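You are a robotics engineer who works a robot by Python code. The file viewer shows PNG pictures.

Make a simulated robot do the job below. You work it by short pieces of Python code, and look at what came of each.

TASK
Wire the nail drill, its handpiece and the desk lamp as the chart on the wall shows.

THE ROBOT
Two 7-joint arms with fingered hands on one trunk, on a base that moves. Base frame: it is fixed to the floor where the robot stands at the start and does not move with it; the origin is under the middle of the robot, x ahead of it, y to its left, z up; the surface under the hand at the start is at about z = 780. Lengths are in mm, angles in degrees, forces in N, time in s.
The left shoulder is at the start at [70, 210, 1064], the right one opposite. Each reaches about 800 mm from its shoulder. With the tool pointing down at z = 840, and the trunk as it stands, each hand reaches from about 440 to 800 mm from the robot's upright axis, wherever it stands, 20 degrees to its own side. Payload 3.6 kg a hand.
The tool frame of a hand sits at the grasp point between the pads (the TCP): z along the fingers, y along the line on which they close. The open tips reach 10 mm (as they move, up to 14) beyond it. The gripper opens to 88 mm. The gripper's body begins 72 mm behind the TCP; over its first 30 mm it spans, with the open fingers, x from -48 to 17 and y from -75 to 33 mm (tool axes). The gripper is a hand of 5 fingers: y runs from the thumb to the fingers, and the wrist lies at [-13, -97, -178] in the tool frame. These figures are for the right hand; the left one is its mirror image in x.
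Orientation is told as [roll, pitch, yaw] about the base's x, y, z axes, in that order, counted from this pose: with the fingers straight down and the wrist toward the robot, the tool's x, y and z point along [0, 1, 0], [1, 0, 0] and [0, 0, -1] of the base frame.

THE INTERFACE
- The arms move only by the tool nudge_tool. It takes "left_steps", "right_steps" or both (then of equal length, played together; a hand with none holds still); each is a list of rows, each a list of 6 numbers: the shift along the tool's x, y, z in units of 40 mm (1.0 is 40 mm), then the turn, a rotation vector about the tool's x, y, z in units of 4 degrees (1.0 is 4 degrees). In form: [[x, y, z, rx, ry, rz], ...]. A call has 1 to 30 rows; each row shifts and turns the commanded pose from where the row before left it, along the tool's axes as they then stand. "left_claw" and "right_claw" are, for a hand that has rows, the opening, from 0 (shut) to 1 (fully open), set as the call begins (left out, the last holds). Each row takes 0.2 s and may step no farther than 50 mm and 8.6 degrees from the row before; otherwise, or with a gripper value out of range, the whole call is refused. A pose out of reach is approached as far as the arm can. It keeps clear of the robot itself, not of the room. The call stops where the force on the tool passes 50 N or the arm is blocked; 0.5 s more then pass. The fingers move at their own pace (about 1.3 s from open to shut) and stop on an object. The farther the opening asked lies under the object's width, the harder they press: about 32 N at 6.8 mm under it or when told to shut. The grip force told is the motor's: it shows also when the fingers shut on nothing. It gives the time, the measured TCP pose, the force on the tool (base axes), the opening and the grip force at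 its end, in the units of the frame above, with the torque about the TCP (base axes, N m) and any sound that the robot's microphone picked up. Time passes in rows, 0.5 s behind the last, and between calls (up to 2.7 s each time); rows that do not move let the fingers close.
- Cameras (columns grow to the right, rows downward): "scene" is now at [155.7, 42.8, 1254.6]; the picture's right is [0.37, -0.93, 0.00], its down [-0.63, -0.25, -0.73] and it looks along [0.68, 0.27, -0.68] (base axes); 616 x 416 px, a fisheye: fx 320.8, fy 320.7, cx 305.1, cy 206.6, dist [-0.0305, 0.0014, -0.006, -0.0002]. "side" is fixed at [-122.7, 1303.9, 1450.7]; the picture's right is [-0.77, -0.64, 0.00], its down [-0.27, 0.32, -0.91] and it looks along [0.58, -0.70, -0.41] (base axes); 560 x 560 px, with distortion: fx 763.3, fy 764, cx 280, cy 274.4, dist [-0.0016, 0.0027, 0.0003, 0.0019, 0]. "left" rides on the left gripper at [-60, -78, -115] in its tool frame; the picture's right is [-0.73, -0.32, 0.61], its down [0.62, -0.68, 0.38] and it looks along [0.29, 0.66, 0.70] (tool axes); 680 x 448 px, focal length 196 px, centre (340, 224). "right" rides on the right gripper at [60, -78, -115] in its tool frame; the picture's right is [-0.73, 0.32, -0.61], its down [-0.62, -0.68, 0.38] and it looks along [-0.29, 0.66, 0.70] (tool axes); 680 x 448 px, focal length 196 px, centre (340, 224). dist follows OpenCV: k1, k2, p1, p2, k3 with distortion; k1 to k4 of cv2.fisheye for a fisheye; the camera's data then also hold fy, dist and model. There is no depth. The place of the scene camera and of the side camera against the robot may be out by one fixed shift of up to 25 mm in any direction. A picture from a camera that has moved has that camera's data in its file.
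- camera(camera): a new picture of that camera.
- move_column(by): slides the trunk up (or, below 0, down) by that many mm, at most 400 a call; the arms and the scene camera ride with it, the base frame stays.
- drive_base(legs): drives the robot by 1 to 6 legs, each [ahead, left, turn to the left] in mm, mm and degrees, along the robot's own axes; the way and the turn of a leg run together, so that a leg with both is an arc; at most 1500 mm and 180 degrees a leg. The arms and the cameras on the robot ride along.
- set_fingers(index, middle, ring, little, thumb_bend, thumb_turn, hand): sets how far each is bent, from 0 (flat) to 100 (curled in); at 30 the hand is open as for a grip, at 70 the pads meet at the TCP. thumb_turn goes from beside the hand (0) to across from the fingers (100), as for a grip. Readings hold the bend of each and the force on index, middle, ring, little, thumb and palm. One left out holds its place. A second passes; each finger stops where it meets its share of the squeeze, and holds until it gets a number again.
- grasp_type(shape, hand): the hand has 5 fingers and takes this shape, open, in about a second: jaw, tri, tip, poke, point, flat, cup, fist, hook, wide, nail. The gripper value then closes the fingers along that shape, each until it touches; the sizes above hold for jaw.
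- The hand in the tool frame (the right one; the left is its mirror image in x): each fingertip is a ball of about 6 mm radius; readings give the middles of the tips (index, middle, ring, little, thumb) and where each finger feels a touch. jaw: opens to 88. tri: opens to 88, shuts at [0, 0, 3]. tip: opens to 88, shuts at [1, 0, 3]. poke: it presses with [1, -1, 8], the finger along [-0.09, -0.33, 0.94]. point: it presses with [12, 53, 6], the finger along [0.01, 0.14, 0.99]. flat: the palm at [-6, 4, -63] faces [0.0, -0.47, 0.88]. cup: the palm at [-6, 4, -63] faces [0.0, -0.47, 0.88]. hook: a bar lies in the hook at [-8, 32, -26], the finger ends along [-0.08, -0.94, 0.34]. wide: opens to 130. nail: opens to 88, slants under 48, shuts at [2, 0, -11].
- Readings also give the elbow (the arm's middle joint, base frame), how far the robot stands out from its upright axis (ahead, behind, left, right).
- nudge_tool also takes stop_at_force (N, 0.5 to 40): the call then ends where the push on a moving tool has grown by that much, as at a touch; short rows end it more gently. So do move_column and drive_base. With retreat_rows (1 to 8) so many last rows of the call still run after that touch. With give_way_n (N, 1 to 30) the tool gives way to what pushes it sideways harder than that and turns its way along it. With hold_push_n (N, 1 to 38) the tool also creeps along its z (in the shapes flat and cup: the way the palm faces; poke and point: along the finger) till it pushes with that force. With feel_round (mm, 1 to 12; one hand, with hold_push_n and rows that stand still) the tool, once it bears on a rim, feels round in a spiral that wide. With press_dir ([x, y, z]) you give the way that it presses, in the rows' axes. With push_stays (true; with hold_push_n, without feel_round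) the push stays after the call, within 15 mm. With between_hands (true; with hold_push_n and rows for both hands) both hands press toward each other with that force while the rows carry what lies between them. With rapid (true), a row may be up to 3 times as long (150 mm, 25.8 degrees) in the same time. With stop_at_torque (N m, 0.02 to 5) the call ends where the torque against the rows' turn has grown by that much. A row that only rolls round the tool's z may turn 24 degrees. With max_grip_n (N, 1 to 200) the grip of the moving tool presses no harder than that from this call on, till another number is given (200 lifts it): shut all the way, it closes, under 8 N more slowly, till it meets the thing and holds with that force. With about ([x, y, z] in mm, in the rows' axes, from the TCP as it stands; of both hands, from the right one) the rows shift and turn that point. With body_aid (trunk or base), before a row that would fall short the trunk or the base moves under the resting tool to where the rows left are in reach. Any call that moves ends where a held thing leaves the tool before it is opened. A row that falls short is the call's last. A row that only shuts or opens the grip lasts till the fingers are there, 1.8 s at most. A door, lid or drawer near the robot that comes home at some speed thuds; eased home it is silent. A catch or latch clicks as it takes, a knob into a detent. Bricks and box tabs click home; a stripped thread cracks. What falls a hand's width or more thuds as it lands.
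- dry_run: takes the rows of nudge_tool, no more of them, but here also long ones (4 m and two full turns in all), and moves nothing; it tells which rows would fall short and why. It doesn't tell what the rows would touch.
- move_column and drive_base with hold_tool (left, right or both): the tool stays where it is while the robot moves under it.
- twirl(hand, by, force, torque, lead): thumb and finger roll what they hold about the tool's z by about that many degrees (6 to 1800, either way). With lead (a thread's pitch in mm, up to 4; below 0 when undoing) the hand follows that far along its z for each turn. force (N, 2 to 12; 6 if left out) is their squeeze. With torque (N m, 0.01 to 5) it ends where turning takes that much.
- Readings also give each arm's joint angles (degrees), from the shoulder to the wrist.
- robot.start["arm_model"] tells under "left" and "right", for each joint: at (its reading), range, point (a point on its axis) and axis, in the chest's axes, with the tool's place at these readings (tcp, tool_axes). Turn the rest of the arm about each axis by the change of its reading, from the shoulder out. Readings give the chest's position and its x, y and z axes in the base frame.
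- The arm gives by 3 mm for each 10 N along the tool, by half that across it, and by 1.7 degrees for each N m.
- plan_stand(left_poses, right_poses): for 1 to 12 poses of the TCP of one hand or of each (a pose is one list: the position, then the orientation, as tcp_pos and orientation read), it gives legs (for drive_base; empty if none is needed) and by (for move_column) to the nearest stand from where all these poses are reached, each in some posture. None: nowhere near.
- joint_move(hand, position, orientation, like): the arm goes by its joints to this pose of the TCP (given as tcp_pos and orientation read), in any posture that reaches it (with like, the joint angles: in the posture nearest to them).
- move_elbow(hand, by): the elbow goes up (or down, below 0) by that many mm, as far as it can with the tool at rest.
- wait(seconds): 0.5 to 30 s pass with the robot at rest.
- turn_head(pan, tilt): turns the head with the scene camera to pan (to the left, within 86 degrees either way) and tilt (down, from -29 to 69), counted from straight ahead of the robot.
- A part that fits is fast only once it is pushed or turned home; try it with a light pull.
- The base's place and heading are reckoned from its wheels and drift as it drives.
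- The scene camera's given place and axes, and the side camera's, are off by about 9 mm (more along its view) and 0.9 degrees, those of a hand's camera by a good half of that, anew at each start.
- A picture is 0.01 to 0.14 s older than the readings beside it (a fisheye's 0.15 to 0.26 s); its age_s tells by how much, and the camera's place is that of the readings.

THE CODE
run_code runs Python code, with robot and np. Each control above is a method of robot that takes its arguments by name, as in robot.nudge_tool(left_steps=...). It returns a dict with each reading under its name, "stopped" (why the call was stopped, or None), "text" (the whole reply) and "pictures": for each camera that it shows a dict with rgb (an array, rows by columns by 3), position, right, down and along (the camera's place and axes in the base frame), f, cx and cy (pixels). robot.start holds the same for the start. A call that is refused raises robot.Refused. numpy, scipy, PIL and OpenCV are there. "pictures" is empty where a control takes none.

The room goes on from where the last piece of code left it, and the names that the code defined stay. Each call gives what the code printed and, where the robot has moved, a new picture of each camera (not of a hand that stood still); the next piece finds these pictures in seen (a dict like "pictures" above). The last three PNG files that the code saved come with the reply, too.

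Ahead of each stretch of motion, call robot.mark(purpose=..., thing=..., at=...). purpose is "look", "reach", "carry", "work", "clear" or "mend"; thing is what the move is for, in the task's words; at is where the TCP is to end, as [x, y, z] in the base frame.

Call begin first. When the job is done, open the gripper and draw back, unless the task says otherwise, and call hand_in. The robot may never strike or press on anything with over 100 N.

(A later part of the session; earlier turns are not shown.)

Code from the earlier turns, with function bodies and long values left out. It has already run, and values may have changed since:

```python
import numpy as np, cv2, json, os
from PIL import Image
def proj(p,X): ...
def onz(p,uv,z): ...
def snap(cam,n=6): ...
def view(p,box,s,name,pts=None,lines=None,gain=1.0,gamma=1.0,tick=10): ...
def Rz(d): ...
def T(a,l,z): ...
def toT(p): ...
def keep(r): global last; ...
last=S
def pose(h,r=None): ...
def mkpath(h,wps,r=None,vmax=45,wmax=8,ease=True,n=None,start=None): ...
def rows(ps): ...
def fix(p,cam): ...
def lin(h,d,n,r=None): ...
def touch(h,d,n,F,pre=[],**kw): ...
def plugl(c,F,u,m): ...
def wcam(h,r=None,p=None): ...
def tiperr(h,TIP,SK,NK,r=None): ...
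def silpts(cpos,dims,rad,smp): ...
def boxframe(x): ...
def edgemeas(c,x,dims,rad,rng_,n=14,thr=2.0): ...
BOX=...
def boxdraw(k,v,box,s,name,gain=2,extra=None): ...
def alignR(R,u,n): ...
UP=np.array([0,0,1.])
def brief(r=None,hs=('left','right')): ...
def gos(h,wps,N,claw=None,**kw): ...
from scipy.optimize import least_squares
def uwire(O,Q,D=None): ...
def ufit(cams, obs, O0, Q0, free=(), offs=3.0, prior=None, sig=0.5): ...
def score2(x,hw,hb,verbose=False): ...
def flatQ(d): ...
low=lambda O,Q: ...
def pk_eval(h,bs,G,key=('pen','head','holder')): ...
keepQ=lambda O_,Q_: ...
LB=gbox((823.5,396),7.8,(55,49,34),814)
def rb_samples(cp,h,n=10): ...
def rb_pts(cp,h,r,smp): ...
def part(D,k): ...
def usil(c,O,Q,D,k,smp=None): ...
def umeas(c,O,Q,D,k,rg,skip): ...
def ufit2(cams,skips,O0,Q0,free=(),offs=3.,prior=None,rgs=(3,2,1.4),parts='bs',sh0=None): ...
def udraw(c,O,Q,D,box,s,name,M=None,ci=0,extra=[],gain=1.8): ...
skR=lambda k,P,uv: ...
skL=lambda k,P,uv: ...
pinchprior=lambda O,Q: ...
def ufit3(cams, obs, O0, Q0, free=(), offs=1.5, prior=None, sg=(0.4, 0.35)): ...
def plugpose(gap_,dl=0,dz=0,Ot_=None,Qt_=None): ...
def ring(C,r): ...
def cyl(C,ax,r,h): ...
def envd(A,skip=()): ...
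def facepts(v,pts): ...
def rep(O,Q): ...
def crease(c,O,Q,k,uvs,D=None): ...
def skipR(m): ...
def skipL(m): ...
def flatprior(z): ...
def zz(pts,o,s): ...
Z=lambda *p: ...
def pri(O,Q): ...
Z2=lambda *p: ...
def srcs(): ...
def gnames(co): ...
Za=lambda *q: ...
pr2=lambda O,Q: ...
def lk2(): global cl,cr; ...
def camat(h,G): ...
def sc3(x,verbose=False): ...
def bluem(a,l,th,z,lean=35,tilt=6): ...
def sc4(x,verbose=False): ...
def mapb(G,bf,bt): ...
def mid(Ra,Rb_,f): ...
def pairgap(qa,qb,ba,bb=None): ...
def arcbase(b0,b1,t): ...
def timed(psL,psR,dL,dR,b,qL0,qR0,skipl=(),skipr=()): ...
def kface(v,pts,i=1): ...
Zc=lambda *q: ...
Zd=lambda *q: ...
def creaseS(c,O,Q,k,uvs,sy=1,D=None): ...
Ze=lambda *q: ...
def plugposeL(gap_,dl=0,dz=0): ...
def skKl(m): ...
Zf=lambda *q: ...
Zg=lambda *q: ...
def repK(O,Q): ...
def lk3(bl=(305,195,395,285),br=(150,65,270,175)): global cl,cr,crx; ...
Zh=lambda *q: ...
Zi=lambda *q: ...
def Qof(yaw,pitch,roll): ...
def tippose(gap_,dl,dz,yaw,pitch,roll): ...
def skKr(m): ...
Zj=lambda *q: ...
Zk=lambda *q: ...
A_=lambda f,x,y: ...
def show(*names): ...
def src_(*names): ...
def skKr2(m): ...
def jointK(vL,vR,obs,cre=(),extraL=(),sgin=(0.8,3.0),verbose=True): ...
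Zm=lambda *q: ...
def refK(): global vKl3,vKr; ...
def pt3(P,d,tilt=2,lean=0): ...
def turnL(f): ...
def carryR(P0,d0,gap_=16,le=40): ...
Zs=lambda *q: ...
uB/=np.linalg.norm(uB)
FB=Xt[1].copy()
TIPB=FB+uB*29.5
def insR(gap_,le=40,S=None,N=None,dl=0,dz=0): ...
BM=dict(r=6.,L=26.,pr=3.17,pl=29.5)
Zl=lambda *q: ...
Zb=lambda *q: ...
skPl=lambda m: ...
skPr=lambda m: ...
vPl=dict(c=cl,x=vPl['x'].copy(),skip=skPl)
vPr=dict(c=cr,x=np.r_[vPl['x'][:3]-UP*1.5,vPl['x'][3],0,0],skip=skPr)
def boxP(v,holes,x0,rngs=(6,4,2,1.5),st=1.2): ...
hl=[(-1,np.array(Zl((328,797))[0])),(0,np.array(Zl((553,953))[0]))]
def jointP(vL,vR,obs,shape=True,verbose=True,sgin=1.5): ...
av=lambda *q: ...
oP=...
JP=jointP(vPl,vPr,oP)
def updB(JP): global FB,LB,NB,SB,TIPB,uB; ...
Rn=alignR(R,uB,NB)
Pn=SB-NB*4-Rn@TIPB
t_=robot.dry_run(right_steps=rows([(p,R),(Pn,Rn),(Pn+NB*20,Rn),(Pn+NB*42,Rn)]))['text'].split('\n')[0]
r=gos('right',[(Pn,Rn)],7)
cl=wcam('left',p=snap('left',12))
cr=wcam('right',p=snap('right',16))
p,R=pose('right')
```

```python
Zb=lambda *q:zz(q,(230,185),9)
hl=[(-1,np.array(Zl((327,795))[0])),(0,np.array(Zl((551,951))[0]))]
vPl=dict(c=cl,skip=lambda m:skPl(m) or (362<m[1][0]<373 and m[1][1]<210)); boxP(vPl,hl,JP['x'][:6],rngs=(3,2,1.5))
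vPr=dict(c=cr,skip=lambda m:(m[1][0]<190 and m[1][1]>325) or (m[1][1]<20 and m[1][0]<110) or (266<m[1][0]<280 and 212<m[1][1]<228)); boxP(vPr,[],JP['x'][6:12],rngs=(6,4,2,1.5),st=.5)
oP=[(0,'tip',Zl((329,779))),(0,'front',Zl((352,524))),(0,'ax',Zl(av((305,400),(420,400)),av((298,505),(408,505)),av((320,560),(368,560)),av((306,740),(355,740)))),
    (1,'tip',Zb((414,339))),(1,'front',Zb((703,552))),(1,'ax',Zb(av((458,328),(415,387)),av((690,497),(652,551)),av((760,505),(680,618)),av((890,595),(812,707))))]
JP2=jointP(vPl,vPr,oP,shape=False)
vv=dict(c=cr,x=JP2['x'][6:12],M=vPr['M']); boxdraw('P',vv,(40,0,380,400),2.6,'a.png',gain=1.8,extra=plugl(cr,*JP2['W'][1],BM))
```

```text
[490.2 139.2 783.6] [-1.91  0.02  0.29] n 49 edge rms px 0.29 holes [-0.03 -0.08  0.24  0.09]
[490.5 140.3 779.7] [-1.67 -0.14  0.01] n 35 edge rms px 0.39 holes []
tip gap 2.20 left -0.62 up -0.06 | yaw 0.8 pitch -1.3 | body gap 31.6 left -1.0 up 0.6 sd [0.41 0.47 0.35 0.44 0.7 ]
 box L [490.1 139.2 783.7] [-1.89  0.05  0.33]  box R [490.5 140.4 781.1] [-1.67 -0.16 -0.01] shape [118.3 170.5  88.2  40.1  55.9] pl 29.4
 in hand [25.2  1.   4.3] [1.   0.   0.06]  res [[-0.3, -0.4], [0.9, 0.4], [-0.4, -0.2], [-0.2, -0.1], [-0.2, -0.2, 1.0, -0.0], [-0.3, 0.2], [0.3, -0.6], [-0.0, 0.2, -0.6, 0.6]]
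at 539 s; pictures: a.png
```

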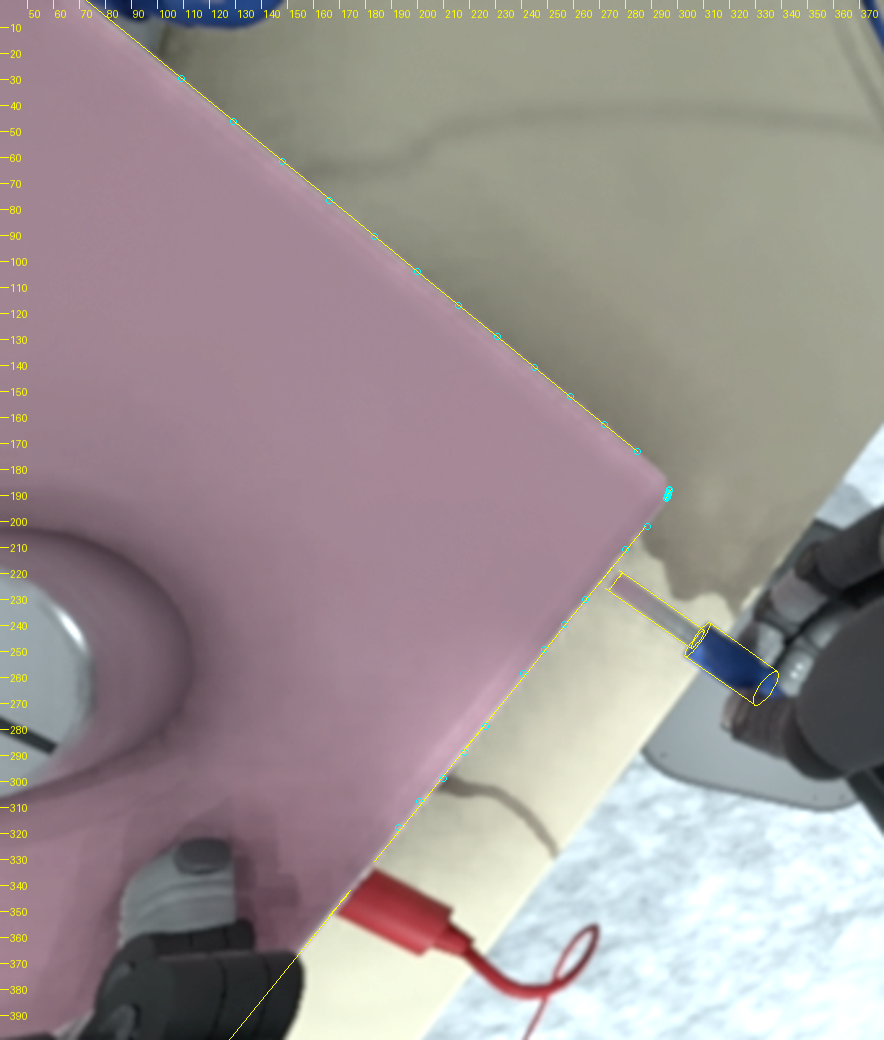

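```python
updB(JP2); p,R=pose('right'); Rn=alignR(R,uB,NB); Pn=SB-NB*1.4-Rn@TIPB
robot.mark(purpose='work',thing='push the blue plug into the nail drill MOTOR socket',at=(Pn+NB*31).round().tolist())
rw=rows([(p,R),(Pn,Rn)]+[(Pn+NB*d,Rn) for d in np.r_[np.arange(1,5),np.arange(5.5,24,1.5)]])
r=keep(robot.nudge_tool(right_steps=rw,stop_at_force=4)); brief(r); tiperr('right',TIPB,SB,NB); print(r.get('right_touch'),'F',np.array(r['right_contact_force'])@np.c_[NB,LB,UP])
cl=wcam('left',p=snap('left',12)); cr=wcam('right',p=snap('right',16)); p,R=pose('right')
view(cr,(250,185,370,290),9,'a.png',gain=1.8,gamma=.9,tick=10,lines=plugl(cr,p+R@FB,R@uB,BM)); view(cl,(335,130,415,230),10,'b.png',gain=1.6,tick=5)
```

```text
t 542.7 stopped: stopped in row 15 (right hand): the force on the tool changed by as much as was asked; the commanded pose now lies on the row's line, as far along as the tool got base [123.4, 181.3, 39.3] chest [124.9, 183.9, 1388.4]
left T [511.4 159.5 878.5] ori [40.1, -8.0, -94.0] F [-2.6, 1.5, 24.1] M [-0.08, -0.07, 0.01] open 0.0 grip 0.0 
    q [48.7, 25.3, -111.6, 87.1, -30.0, 10.8, 21.1] ff [24.0, 0.0, 0.1, 0.0, 0.0, 0.0]
right T [446.3  85.8 823.6] ori [3.8, 40.2, -69.3] F [-1.0, 0.2, -0.8] M [0.0, 0.02, -0.04] open 8.9 grip 7.5 
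    q [-27.9, 12.8, -23.0, 108.5, -0.1, -73.5, 137.1] ff [3.2, 3.1, 0.1, 0.0, 6.0, 0.0]
tip: depth 12.2 left 1.2 up -0.2
[[8.0, 5.8, 2.7], [-7.0, 3.1, 2.6], None, None, [0.5, -7.2, 2.1]] F [-0.87  0.53 -0.8 ]
at 543 s; pictures: scene, right, side, a.png, b.png
```

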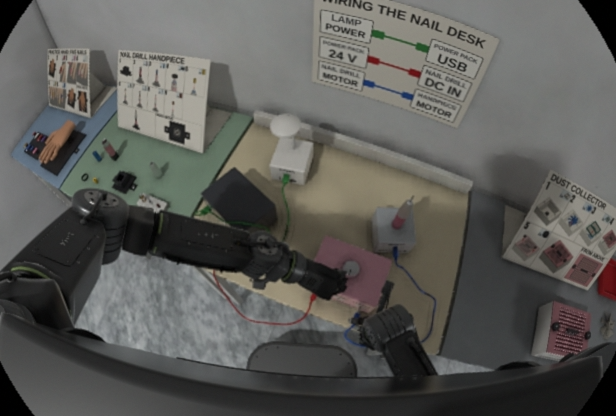

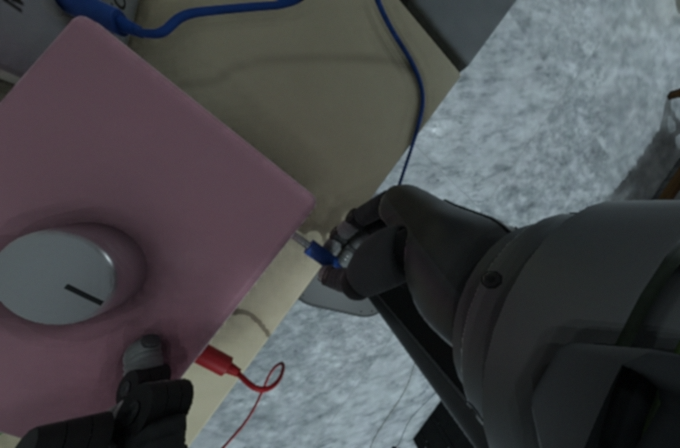

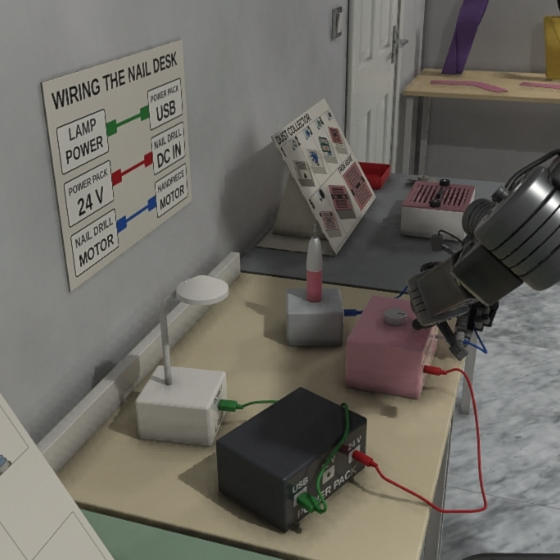

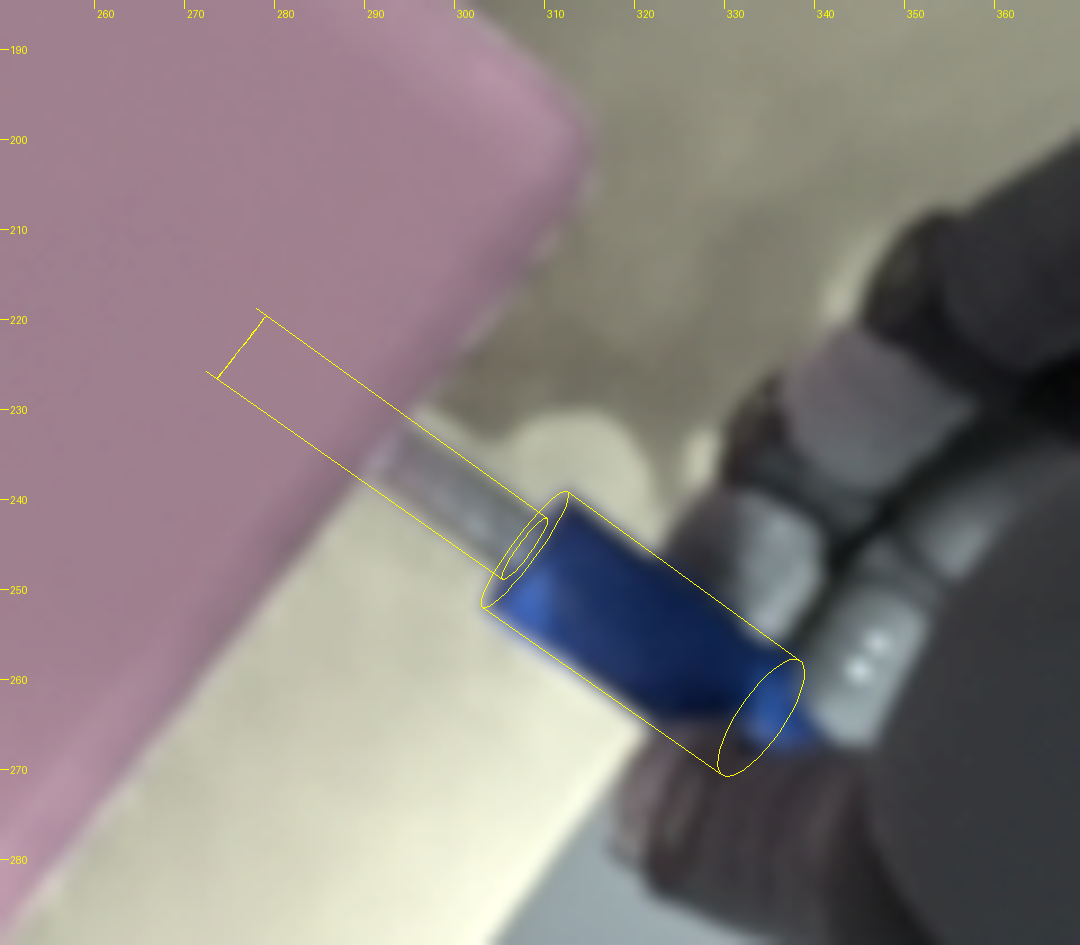

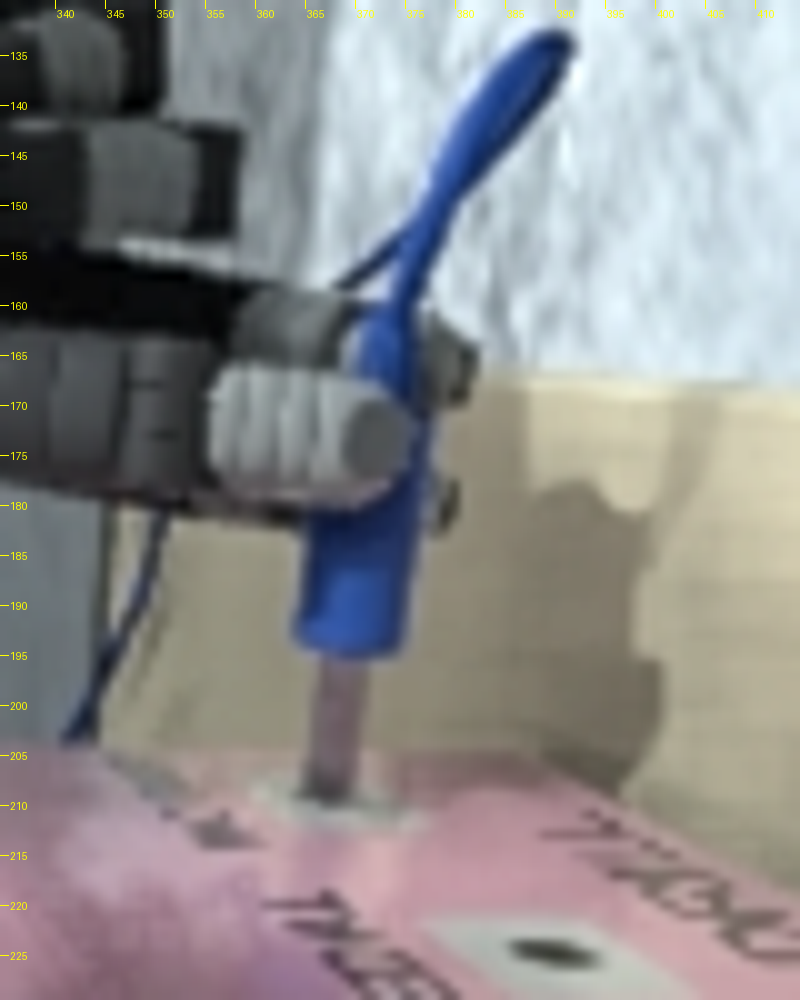

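```python
r=touch('right',NB*25.5,17,17); brief(r,('left',)); tiperr('right',TIPB,SB,NB); print(r.get('right_touch'),'F',np.array(r['right_contact_force'])@np.c_[NB,LB,UP])
cl=wcam('left',p=snap('left',12)); cr=wcam('right',p=snap('right',16)); p,R=pose('right')
view(cr,(250,185,370,290),9,'a.png',gain=1.8,gamma=.9,tick=10,lines=plugl(cr,p+R@FB,R@uB,BM)); view(cl,(335,140,415,240),10,'b.png',gain=1.6,tick=5)
```

```text
t 546.4 stopped: None base [123.4, 181.3, 39.3] chest [122.8, 183.2, 1389.8]
right T [466.5  85.2 822.7] ori [3.6, 40.2, -69.6] F [-10.8, -5.7, 0.1] M [0.01, 0.04, 0.06] open 8.9 grip 7.5 
    q [-24.7, 12.7, -21.6, 106.6, 2.3, -75.0, 135.3] ff [3.4, 8.7, 0.0, 0.0, 7.0, 0.0]
   >>> ['heard: snap']
t 546.4 stopped: None base [123.4, 181.3, 39.3] chest [122.8, 183.2, 1389.8]
left T [511.2 160.1 878.7] ori [40.2, -7.8, -94.0] F [0.8, 2.6, 22.6] M [-0.08, -0.08, 0.01] open 0.0 grip 0.0 
    q [48.7, 25.3, -111.6, 86.9, -30.0, 10.8, 21.1] ff [22.8, 0.1, 0.0, 0.1, 0.0, 0.1]
   >>> ['heard: snap']
tip: depth 32.4 left 1.0 up -1.2
[[6.3, 6.5, 2.6], [-6.2, 5.4, 2.9], None, None, [-1.2, -7.4, 1.7]] F [-12.1   -1.64   0.1 ]
at 546 s; pictures: scene, right, side, a.png, b.png
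```

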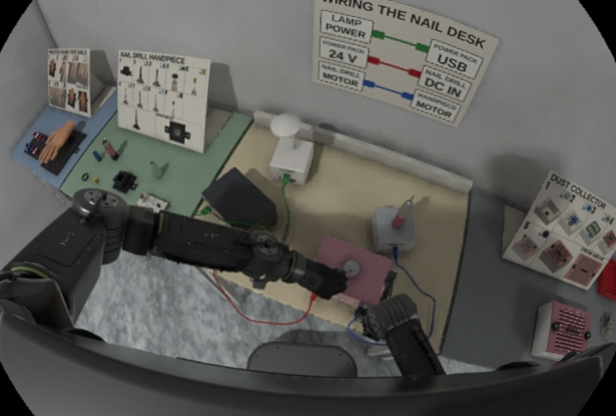

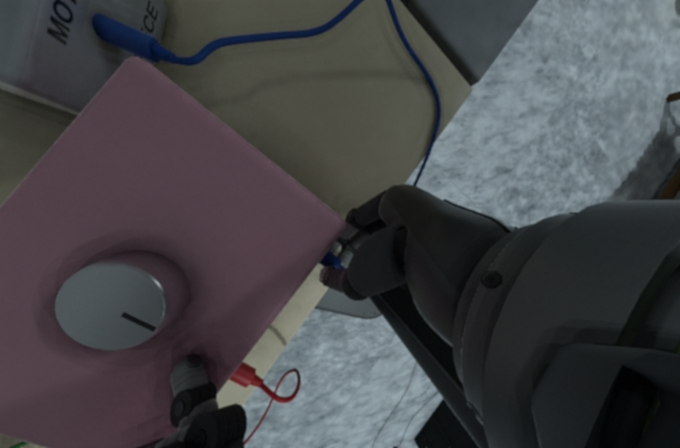

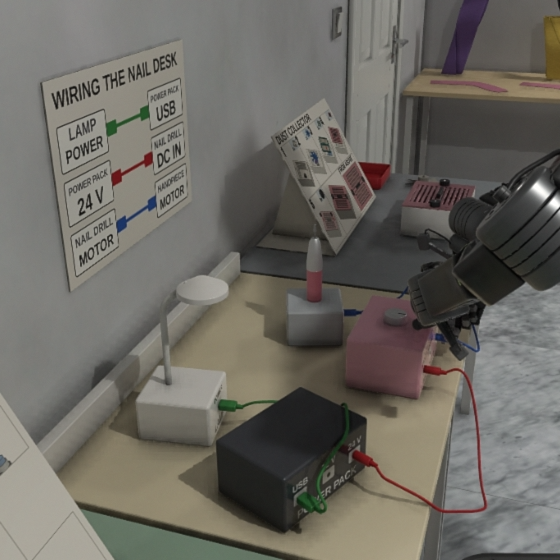

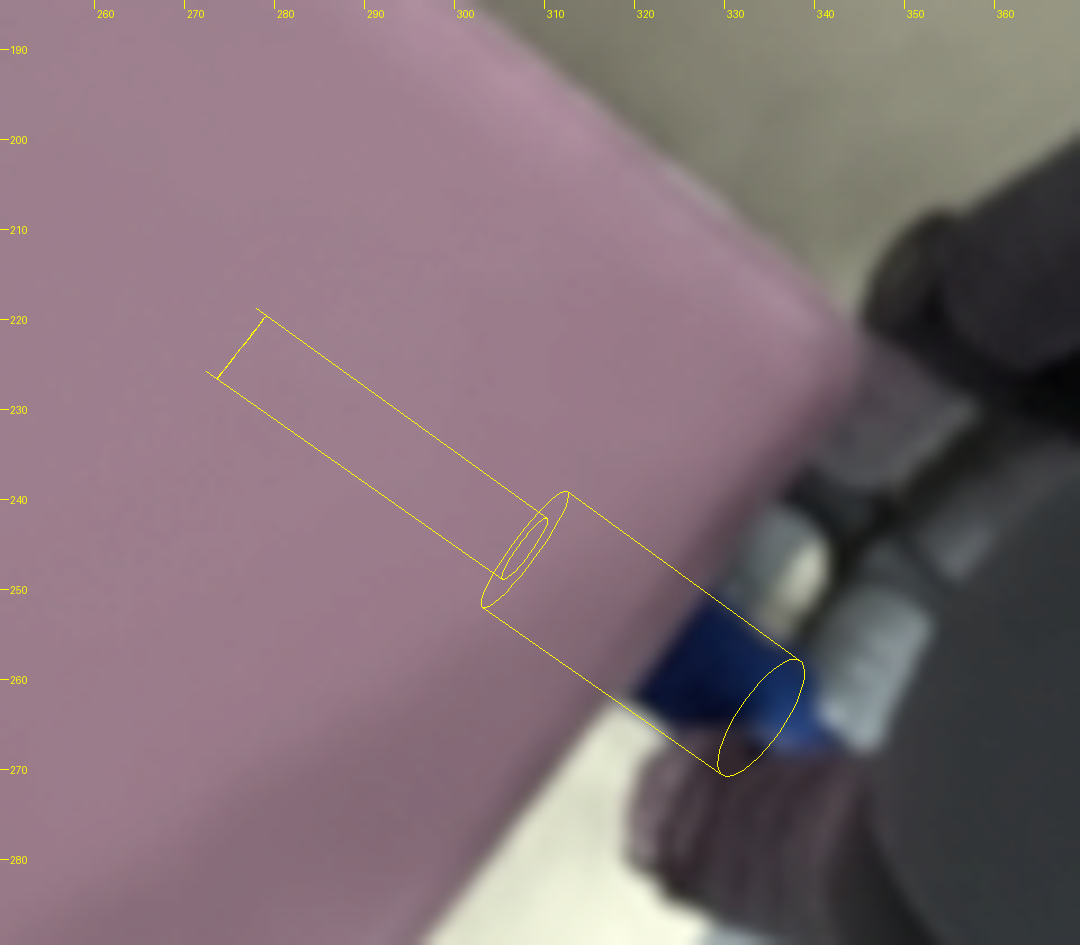

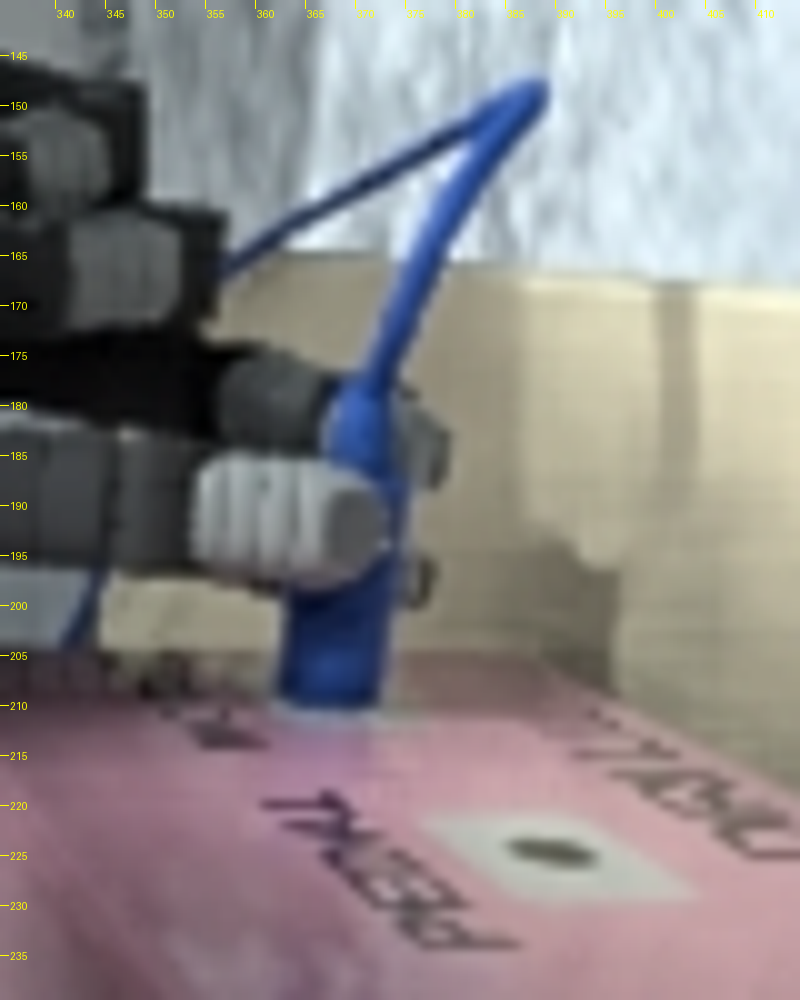

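```python
p,R=pose('right'); robot.mark(purpose='work',thing='light pull on the blue plug',at=(p-NB*5).round().tolist())
r=keep(robot.nudge_tool(right_steps=lin('right',-NB*7.5,3))); print('F',np.array(r['right_contact_force'])@np.c_[NB,LB,UP]); p1=pose('right')[0]
r=touch('right',-NB*4,5,3.0); print('F',np.array(r['right_contact_force'])@np.c_[NB,LB,UP],'moved',(pose('right')[0]-p1)@NB); brief(r,('left',))
cl=wcam('left',p=snap('left',12)); view(cl,(335,140,415,240),10,'b.png',gain=1.6,tick=5)
```

```text
F [ 0.88 -1.39 -0.1 ]
t 549.0 stopped: stopped in row 4 (right hand): the force on the tool changed by as much as was asked; the commanded pose now lies on the row's line, as far along as the tool got base [123.3, 181.3, 39.3] chest [124.6, 184.2, 1389.0]
right T [462.4  85.6 823.8] ori [3.8, 40.2, -69.4] F [-0.4, -0.1, 0.4] M [0.01, -0.02, -0.02] open 5.4 grip 7.3 
    q [-25.6, 12.6, -21.6, 107.3, 1.6, -74.5, 135.5] ff [3.6, 3.3, 0.1, 0.0, 7.0, 0.0]
F [-0.41  0.04  0.4 ] moved -1.8968299716819679
t 549.0 stopped: stopped in row 4 (right hand): the force on the tool changed by as much as was asked; the commanded pose now lies on the row's line, as far along as the tool got base [123.3, 181.3, 39.3] chest [124.6, 184.2, 1389.0]
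left T [512.1 160.2 878.2] ori [40.1, -8.0, -94.0] F [-0.4, 2.0, 23.2] M [-0.07, -0.02, 0.0] open 0.0 grip 0.0 
    q [48.7, 25.3, -111.6, 87.0, -30.0, 10.9, 21.1] ff [23.1, 0.0, 0.0, 0.1, 0.1, 0.0]
at 549 s; pictures: scene, right, side, b.png
```

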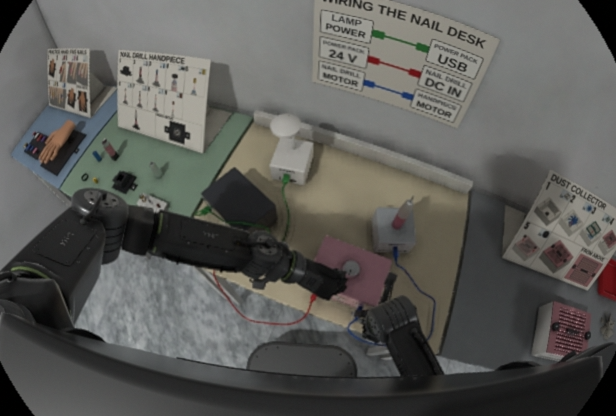

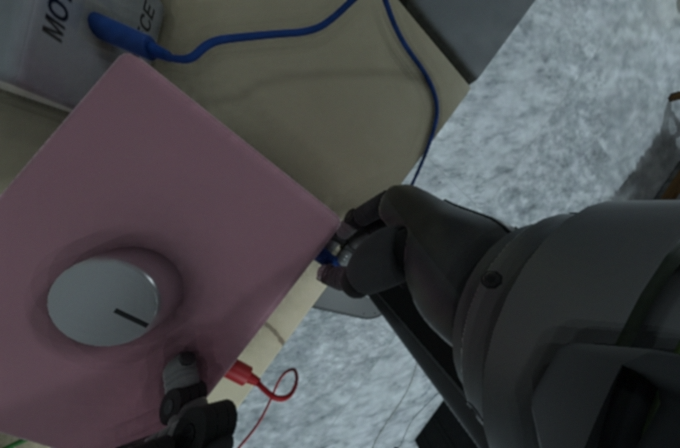

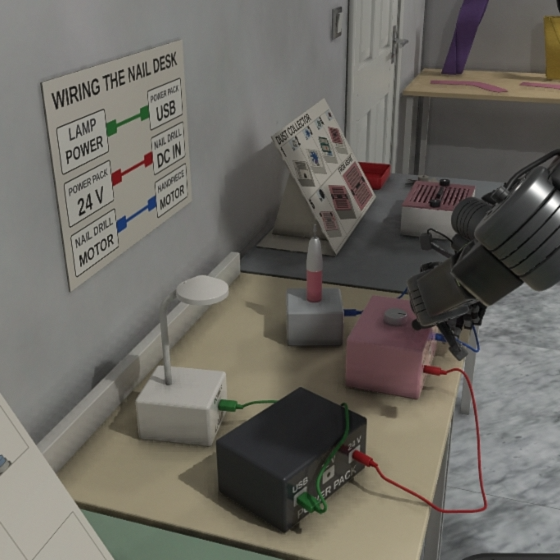

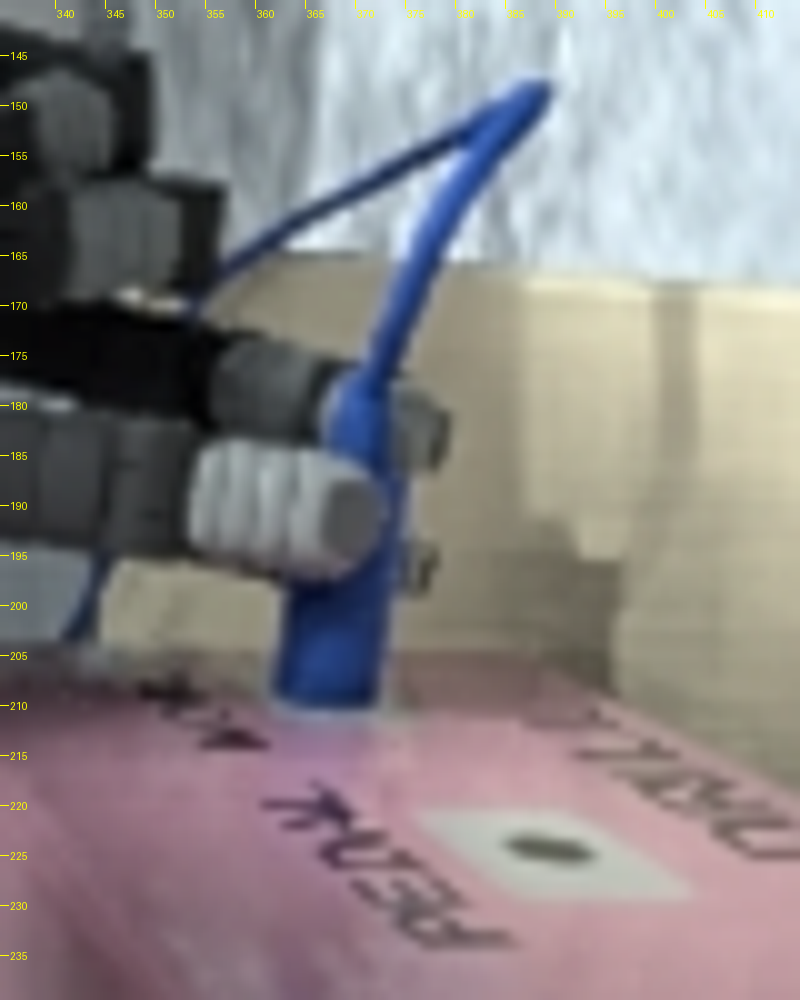

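```python
pR,RR=pose('right'); pL,RL=pose('left'); zr=RR[:,2]
R2_=Rz(14)@RR
WR=[(pR-zr*26-NB*7,RR),(pR-zr*55-NB*18+UP*25,mid(RR,R2_,.4)),(pR-zr*80-NB*35+UP*75-LB*15,R2_)]
WL=[(pL+UP*22+LB*4,RL),(pL+UP*100+LB*85-NB*45,RL)]
aR=[[0]*6]*2+rows(mkpath('right',WR,n=13)); aL=[[0]*6]*2+rows(mkpath('left',WL,n=13))
print([toT(w[0]).round().tolist() for w in WR+WL]); t_=robot.dry_run(left_steps=aL,right_steps=aR)['text']; print(t_.split('\n')[0])
if 'every row' in t_:
    robot.mark(purpose='clear',thing='blue plug and nail drill',at=WR[-1][0].round().tolist())
    r=keep(robot.nudge_tool(left_steps=aL,right_steps=aR,right_claw=0.5)); brief(r)
    cl=wcam('left',p=snap('left',8)); cr=wcam('right',p=snap('right',8))
```

```text
[[453.0, 69.0, 844.0], [440.0, 51.0, 891.0], [421.0, 20.0, 960.0], [512.0, 164.0, 900.0], [470.0, 246.0, 978.0]]
every row is in reach
t 553.5 stopped: None base [123.4, 181.3, 39.3] chest [128.1, 184.3, 1387.5]
left T [470.5 243.9 972.3] ori [39.6, -7.7, -93.9] F [0.6, 0.3, 0.0] M [0.03, -0.02, -0.02] open 0.0 grip 0.1 
    q [66.6, 46.1, -122.9, 114.3, -30.1, 8.2, 24.7] ff [0.1, 0.1, 0.0, 0.1, 0.0, 0.0]
right T [424.1  21.  958.5] ori [3.5, 40.4, -55.8] F [-0.1, 0.5, 0.6] M [-0.02, -0.02, -0.02] open 43.6 grip 0.1 
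    q [-18.7, 58.0, -43.8, 141.7, 19.5, -80.6, 161.1] ff [0.1, 0.0, 0.0, 0.0, 0.1, 0.1]
at 553 s; pictures: scene, right, left, side
```

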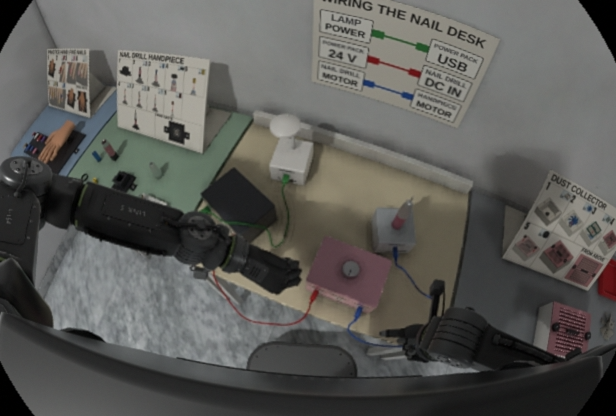

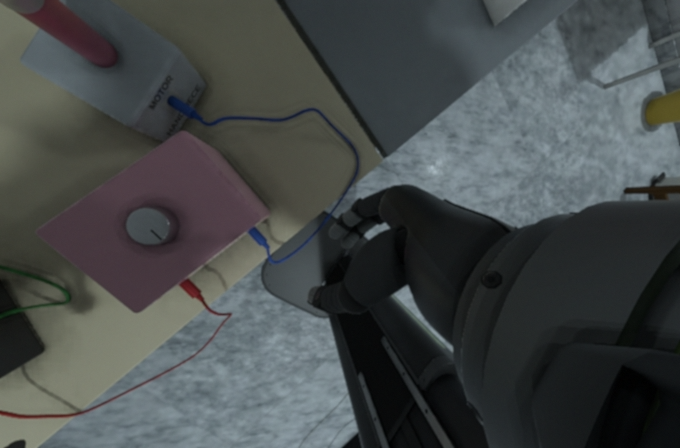

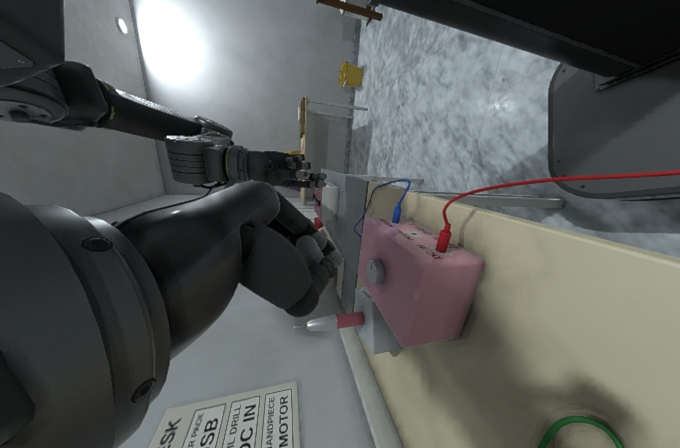

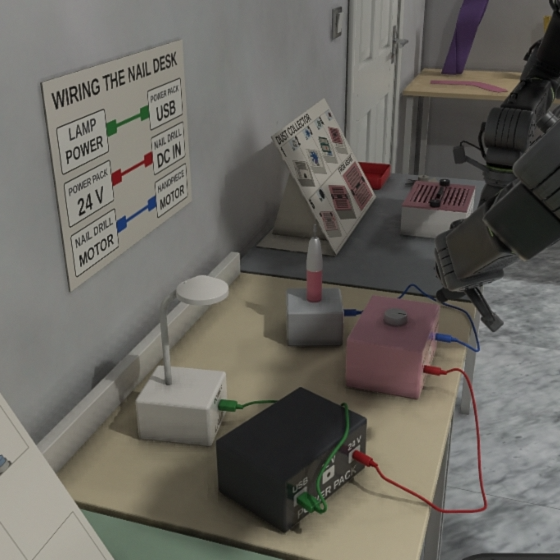

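```python
robot.mark(purpose='clear',thing='open the left hand, clear of the desk',at=pose('left')[0].round().tolist())
r=keep(robot.grasp_type(shape='jaw',hand='left')); brief(r)
ss=snap('side',20); s0=robot.start['pictures']['side']
view(ss,(120,220,520,550),2.9,'a.png',gain=1.5,tick=40); view(s0,(120,220,520,550),2.9,'b.png',gain=1.5,tick=40)
cr=snap('right',12); cl=snap('left',12); sc=snap('scene',12)
def crp(p,b,g=1.8): return Image.fromarray(np.clip(p['rgb'].astype(float)*g,0,255).astype(np.uint8)).crop(b).resize((400,400),Image.BICUBIC)
tiles=[crp(ss,(205,380,255,430),1.3),crp(ss,(280,470,335,525)),crp(ss,(335,432,385,482)),crp(cr,(145,70,215,140),2),crp(cl,(375,190,465,280),1.5),crp(sc,(310,-5,510,140),1.3)]
im=Image.new('RGB',(1200,800))
for i,t in enumerate(tiles): im.paste(t,(400*(i%3),400*(i//3)))
im.save('c.png')
```

```text
t 554.4 stopped: None base [123.4, 181.3, 39.3] chest [128.1, 184.3, 1387.5]
left T [470.5 243.8 972.1] ori [39.5, -7.7, -93.9] F [0.4, 0.7, -0.9] M [0.0, 0.01, -0.03] open 82.2 grip 0.0 
    q [66.6, 46.1, -122.9, 114.3, -30.1, 8.2, 24.7] ff [0.1, 0.1, 0.1, 0.1, 0.1, 0.1]
right T [424.2  20.7 958.2] ori [3.5, 40.4, -55.8] F [0.1, 0.1, 0.4] M [0.0, 0.01, 0.01] open 43.6 grip 0.0 
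    q [-18.6, 58.1, -43.9, 141.6, 19.6, -80.4, 161.2] ff [0.0, 0.0, 0.0, 0.1, 0.0, 0.0]
at 554 s; pictures: scene, left, side, a.png, b.png, c.png
```

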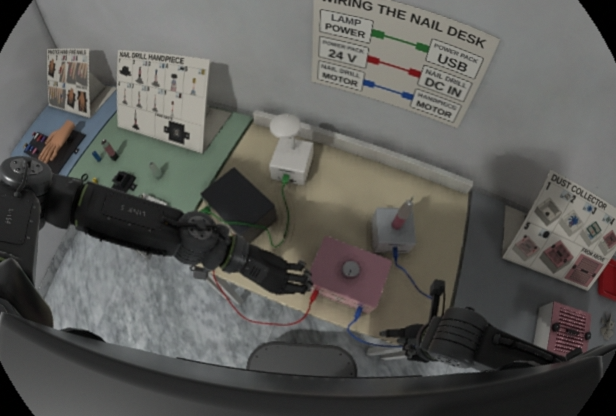

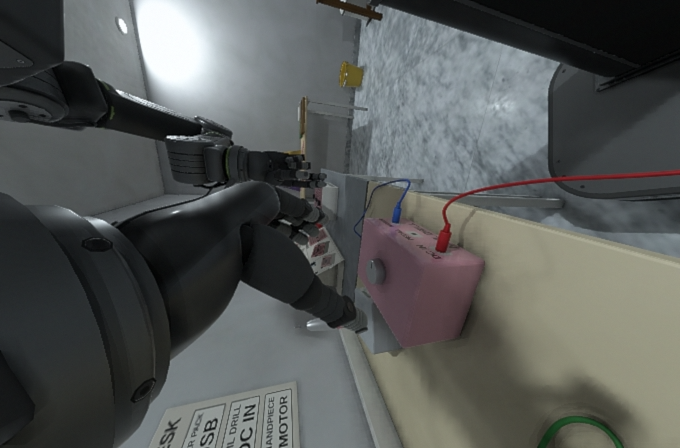

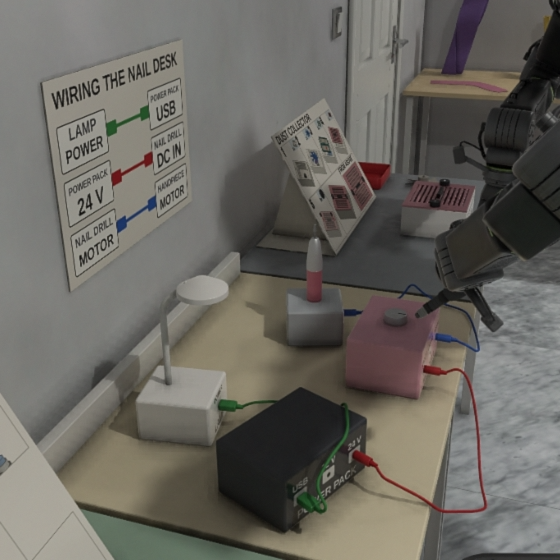

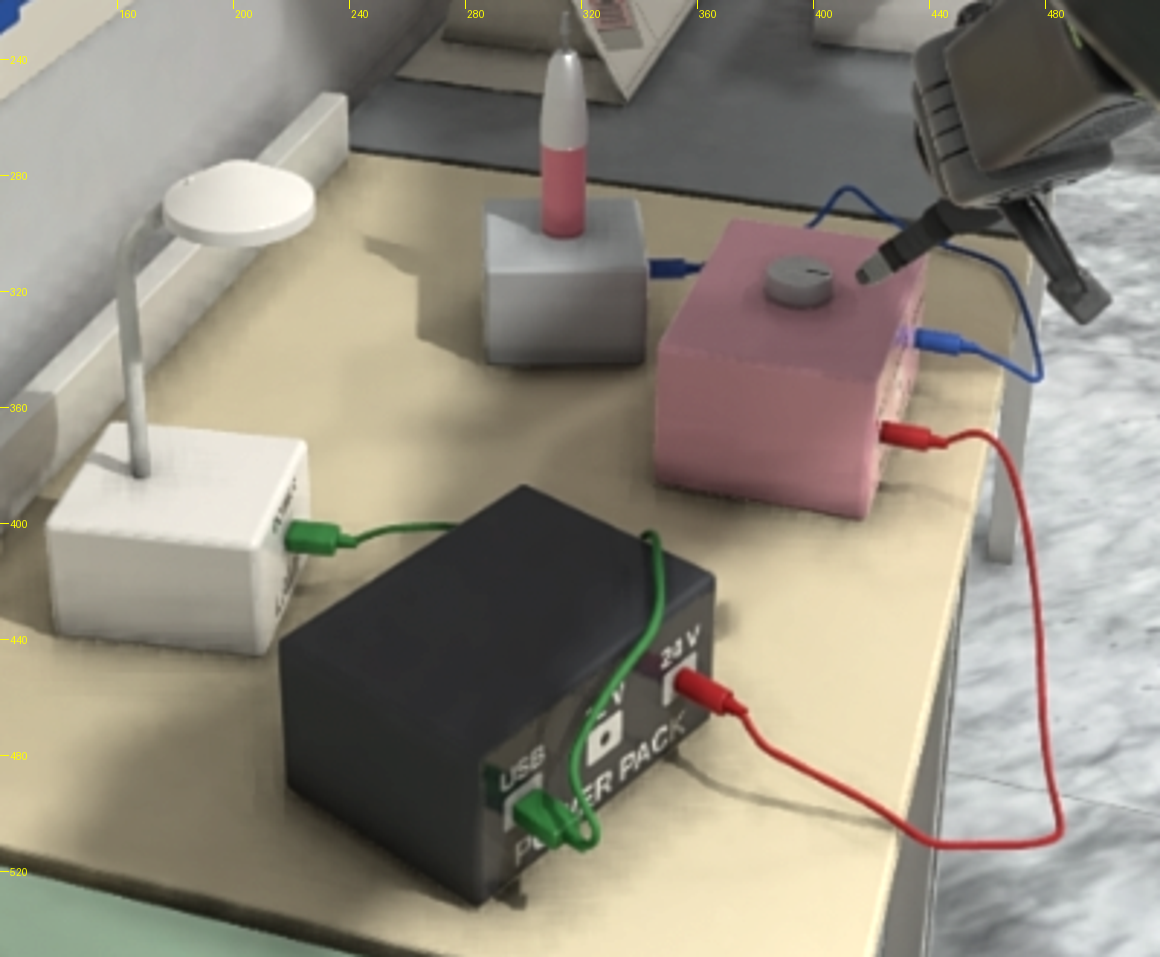

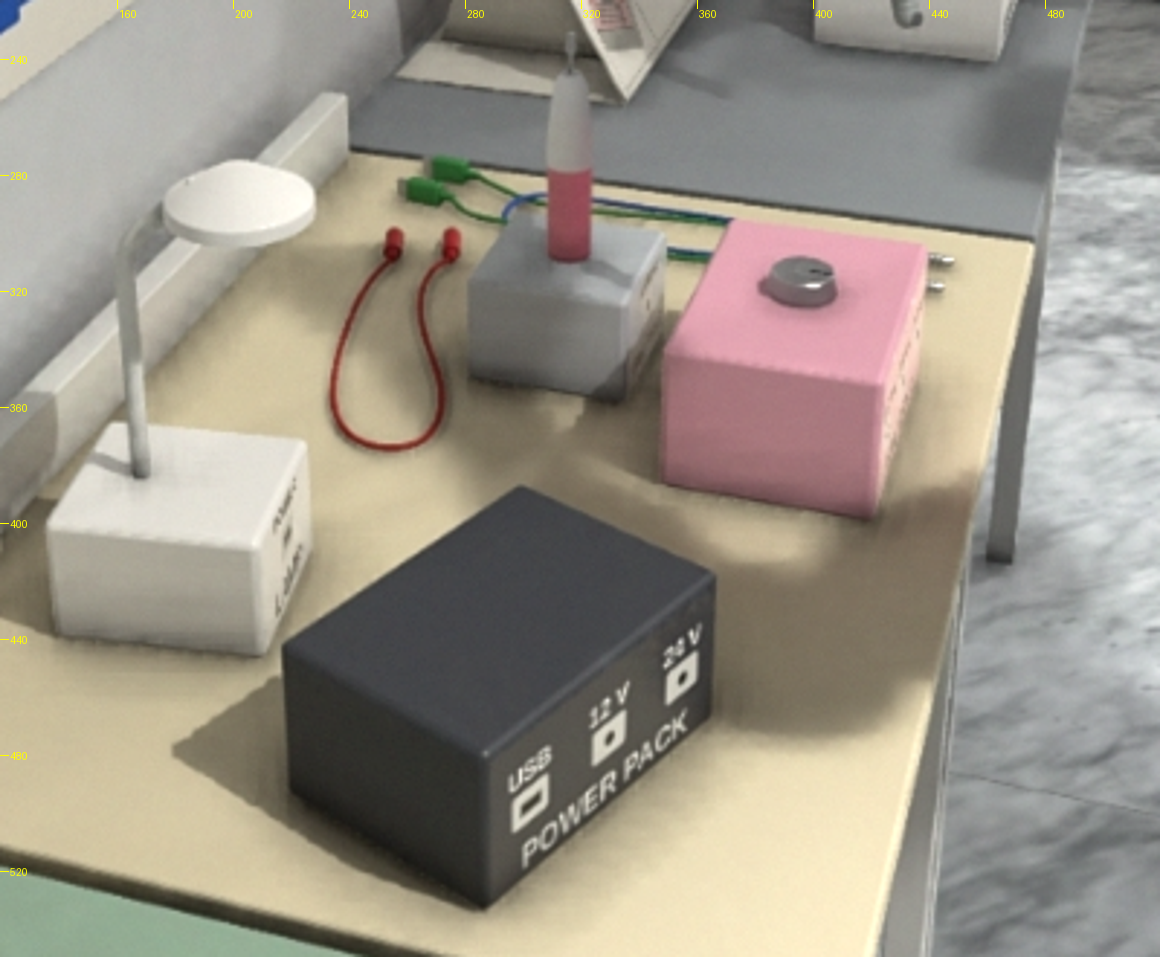

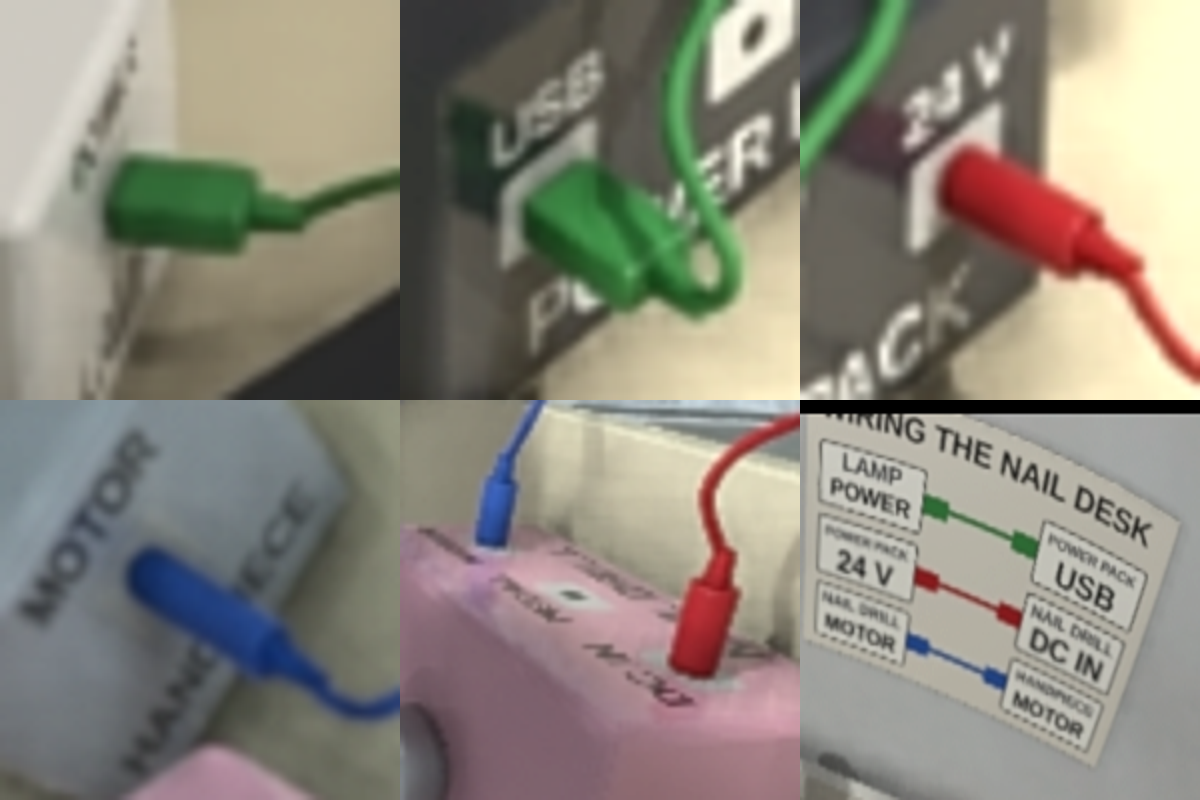

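```python
sf=fix(ss,'side'); Zs=lambda *q:zz(q,(120,220),2.9)
for nm,a,b_,z in(('pen base',(569,255),(563,231),851),('pink/grey ring',(569,170),(564,147),910),('bit tip',(571,33),(565,11),990)):
    A_=onz(sf,Zs(a),z)[0]; B_=onz(sf,Zs(b_),z)[0]; print(nm,toT(A_).round(),toT(B_).round(),np.linalg.norm(A_-B_).round(1))
ang=lambda q,z:np.degrees(np.arctan2(*toT(np.diff(onz(sf,Zs(*q),z),axis=0)[0])[[1,0]])).round(1)
print('holder side',ang([(622,397),(470,378)],782),ang([(643,364),(486,362)],782))
for nm,a,b_,z in(('drill knob',(802,272),(799,273),886),('pack corner',(486,752),(481,750),863)): print(nm,np.linalg.norm(onz(sf,Zs(a),z)-onz(sf,Zs(b_),z)).round(1))
pL,RL=pose('left'); print([toT(pL+RL@np.array(t)).round().tolist() for t in last['left_fingertips']])
```

```text
pen base [700. 109. 851.] [713.  79. 851.] 32.9
pink/grey ring [699. 115. 910.] [711.  84. 910.] 33.4
bit tip [702.  99. 990.] [716.  65. 990.] 36.6
holder side 3.2 15.6
drill knob 2.2
pack corner 2.4
[[449.0, 201.0, 973.0], [460.0, 198.0, 981.0], [469.0, 197.0, 993.0], [474.0, 204.0, 1010.0], [492.0, 285.0, 965.0]]
at 554 s; pictures: none, as the robot has not moved
```

Request:
hand_in()

```text
Handed in.
```

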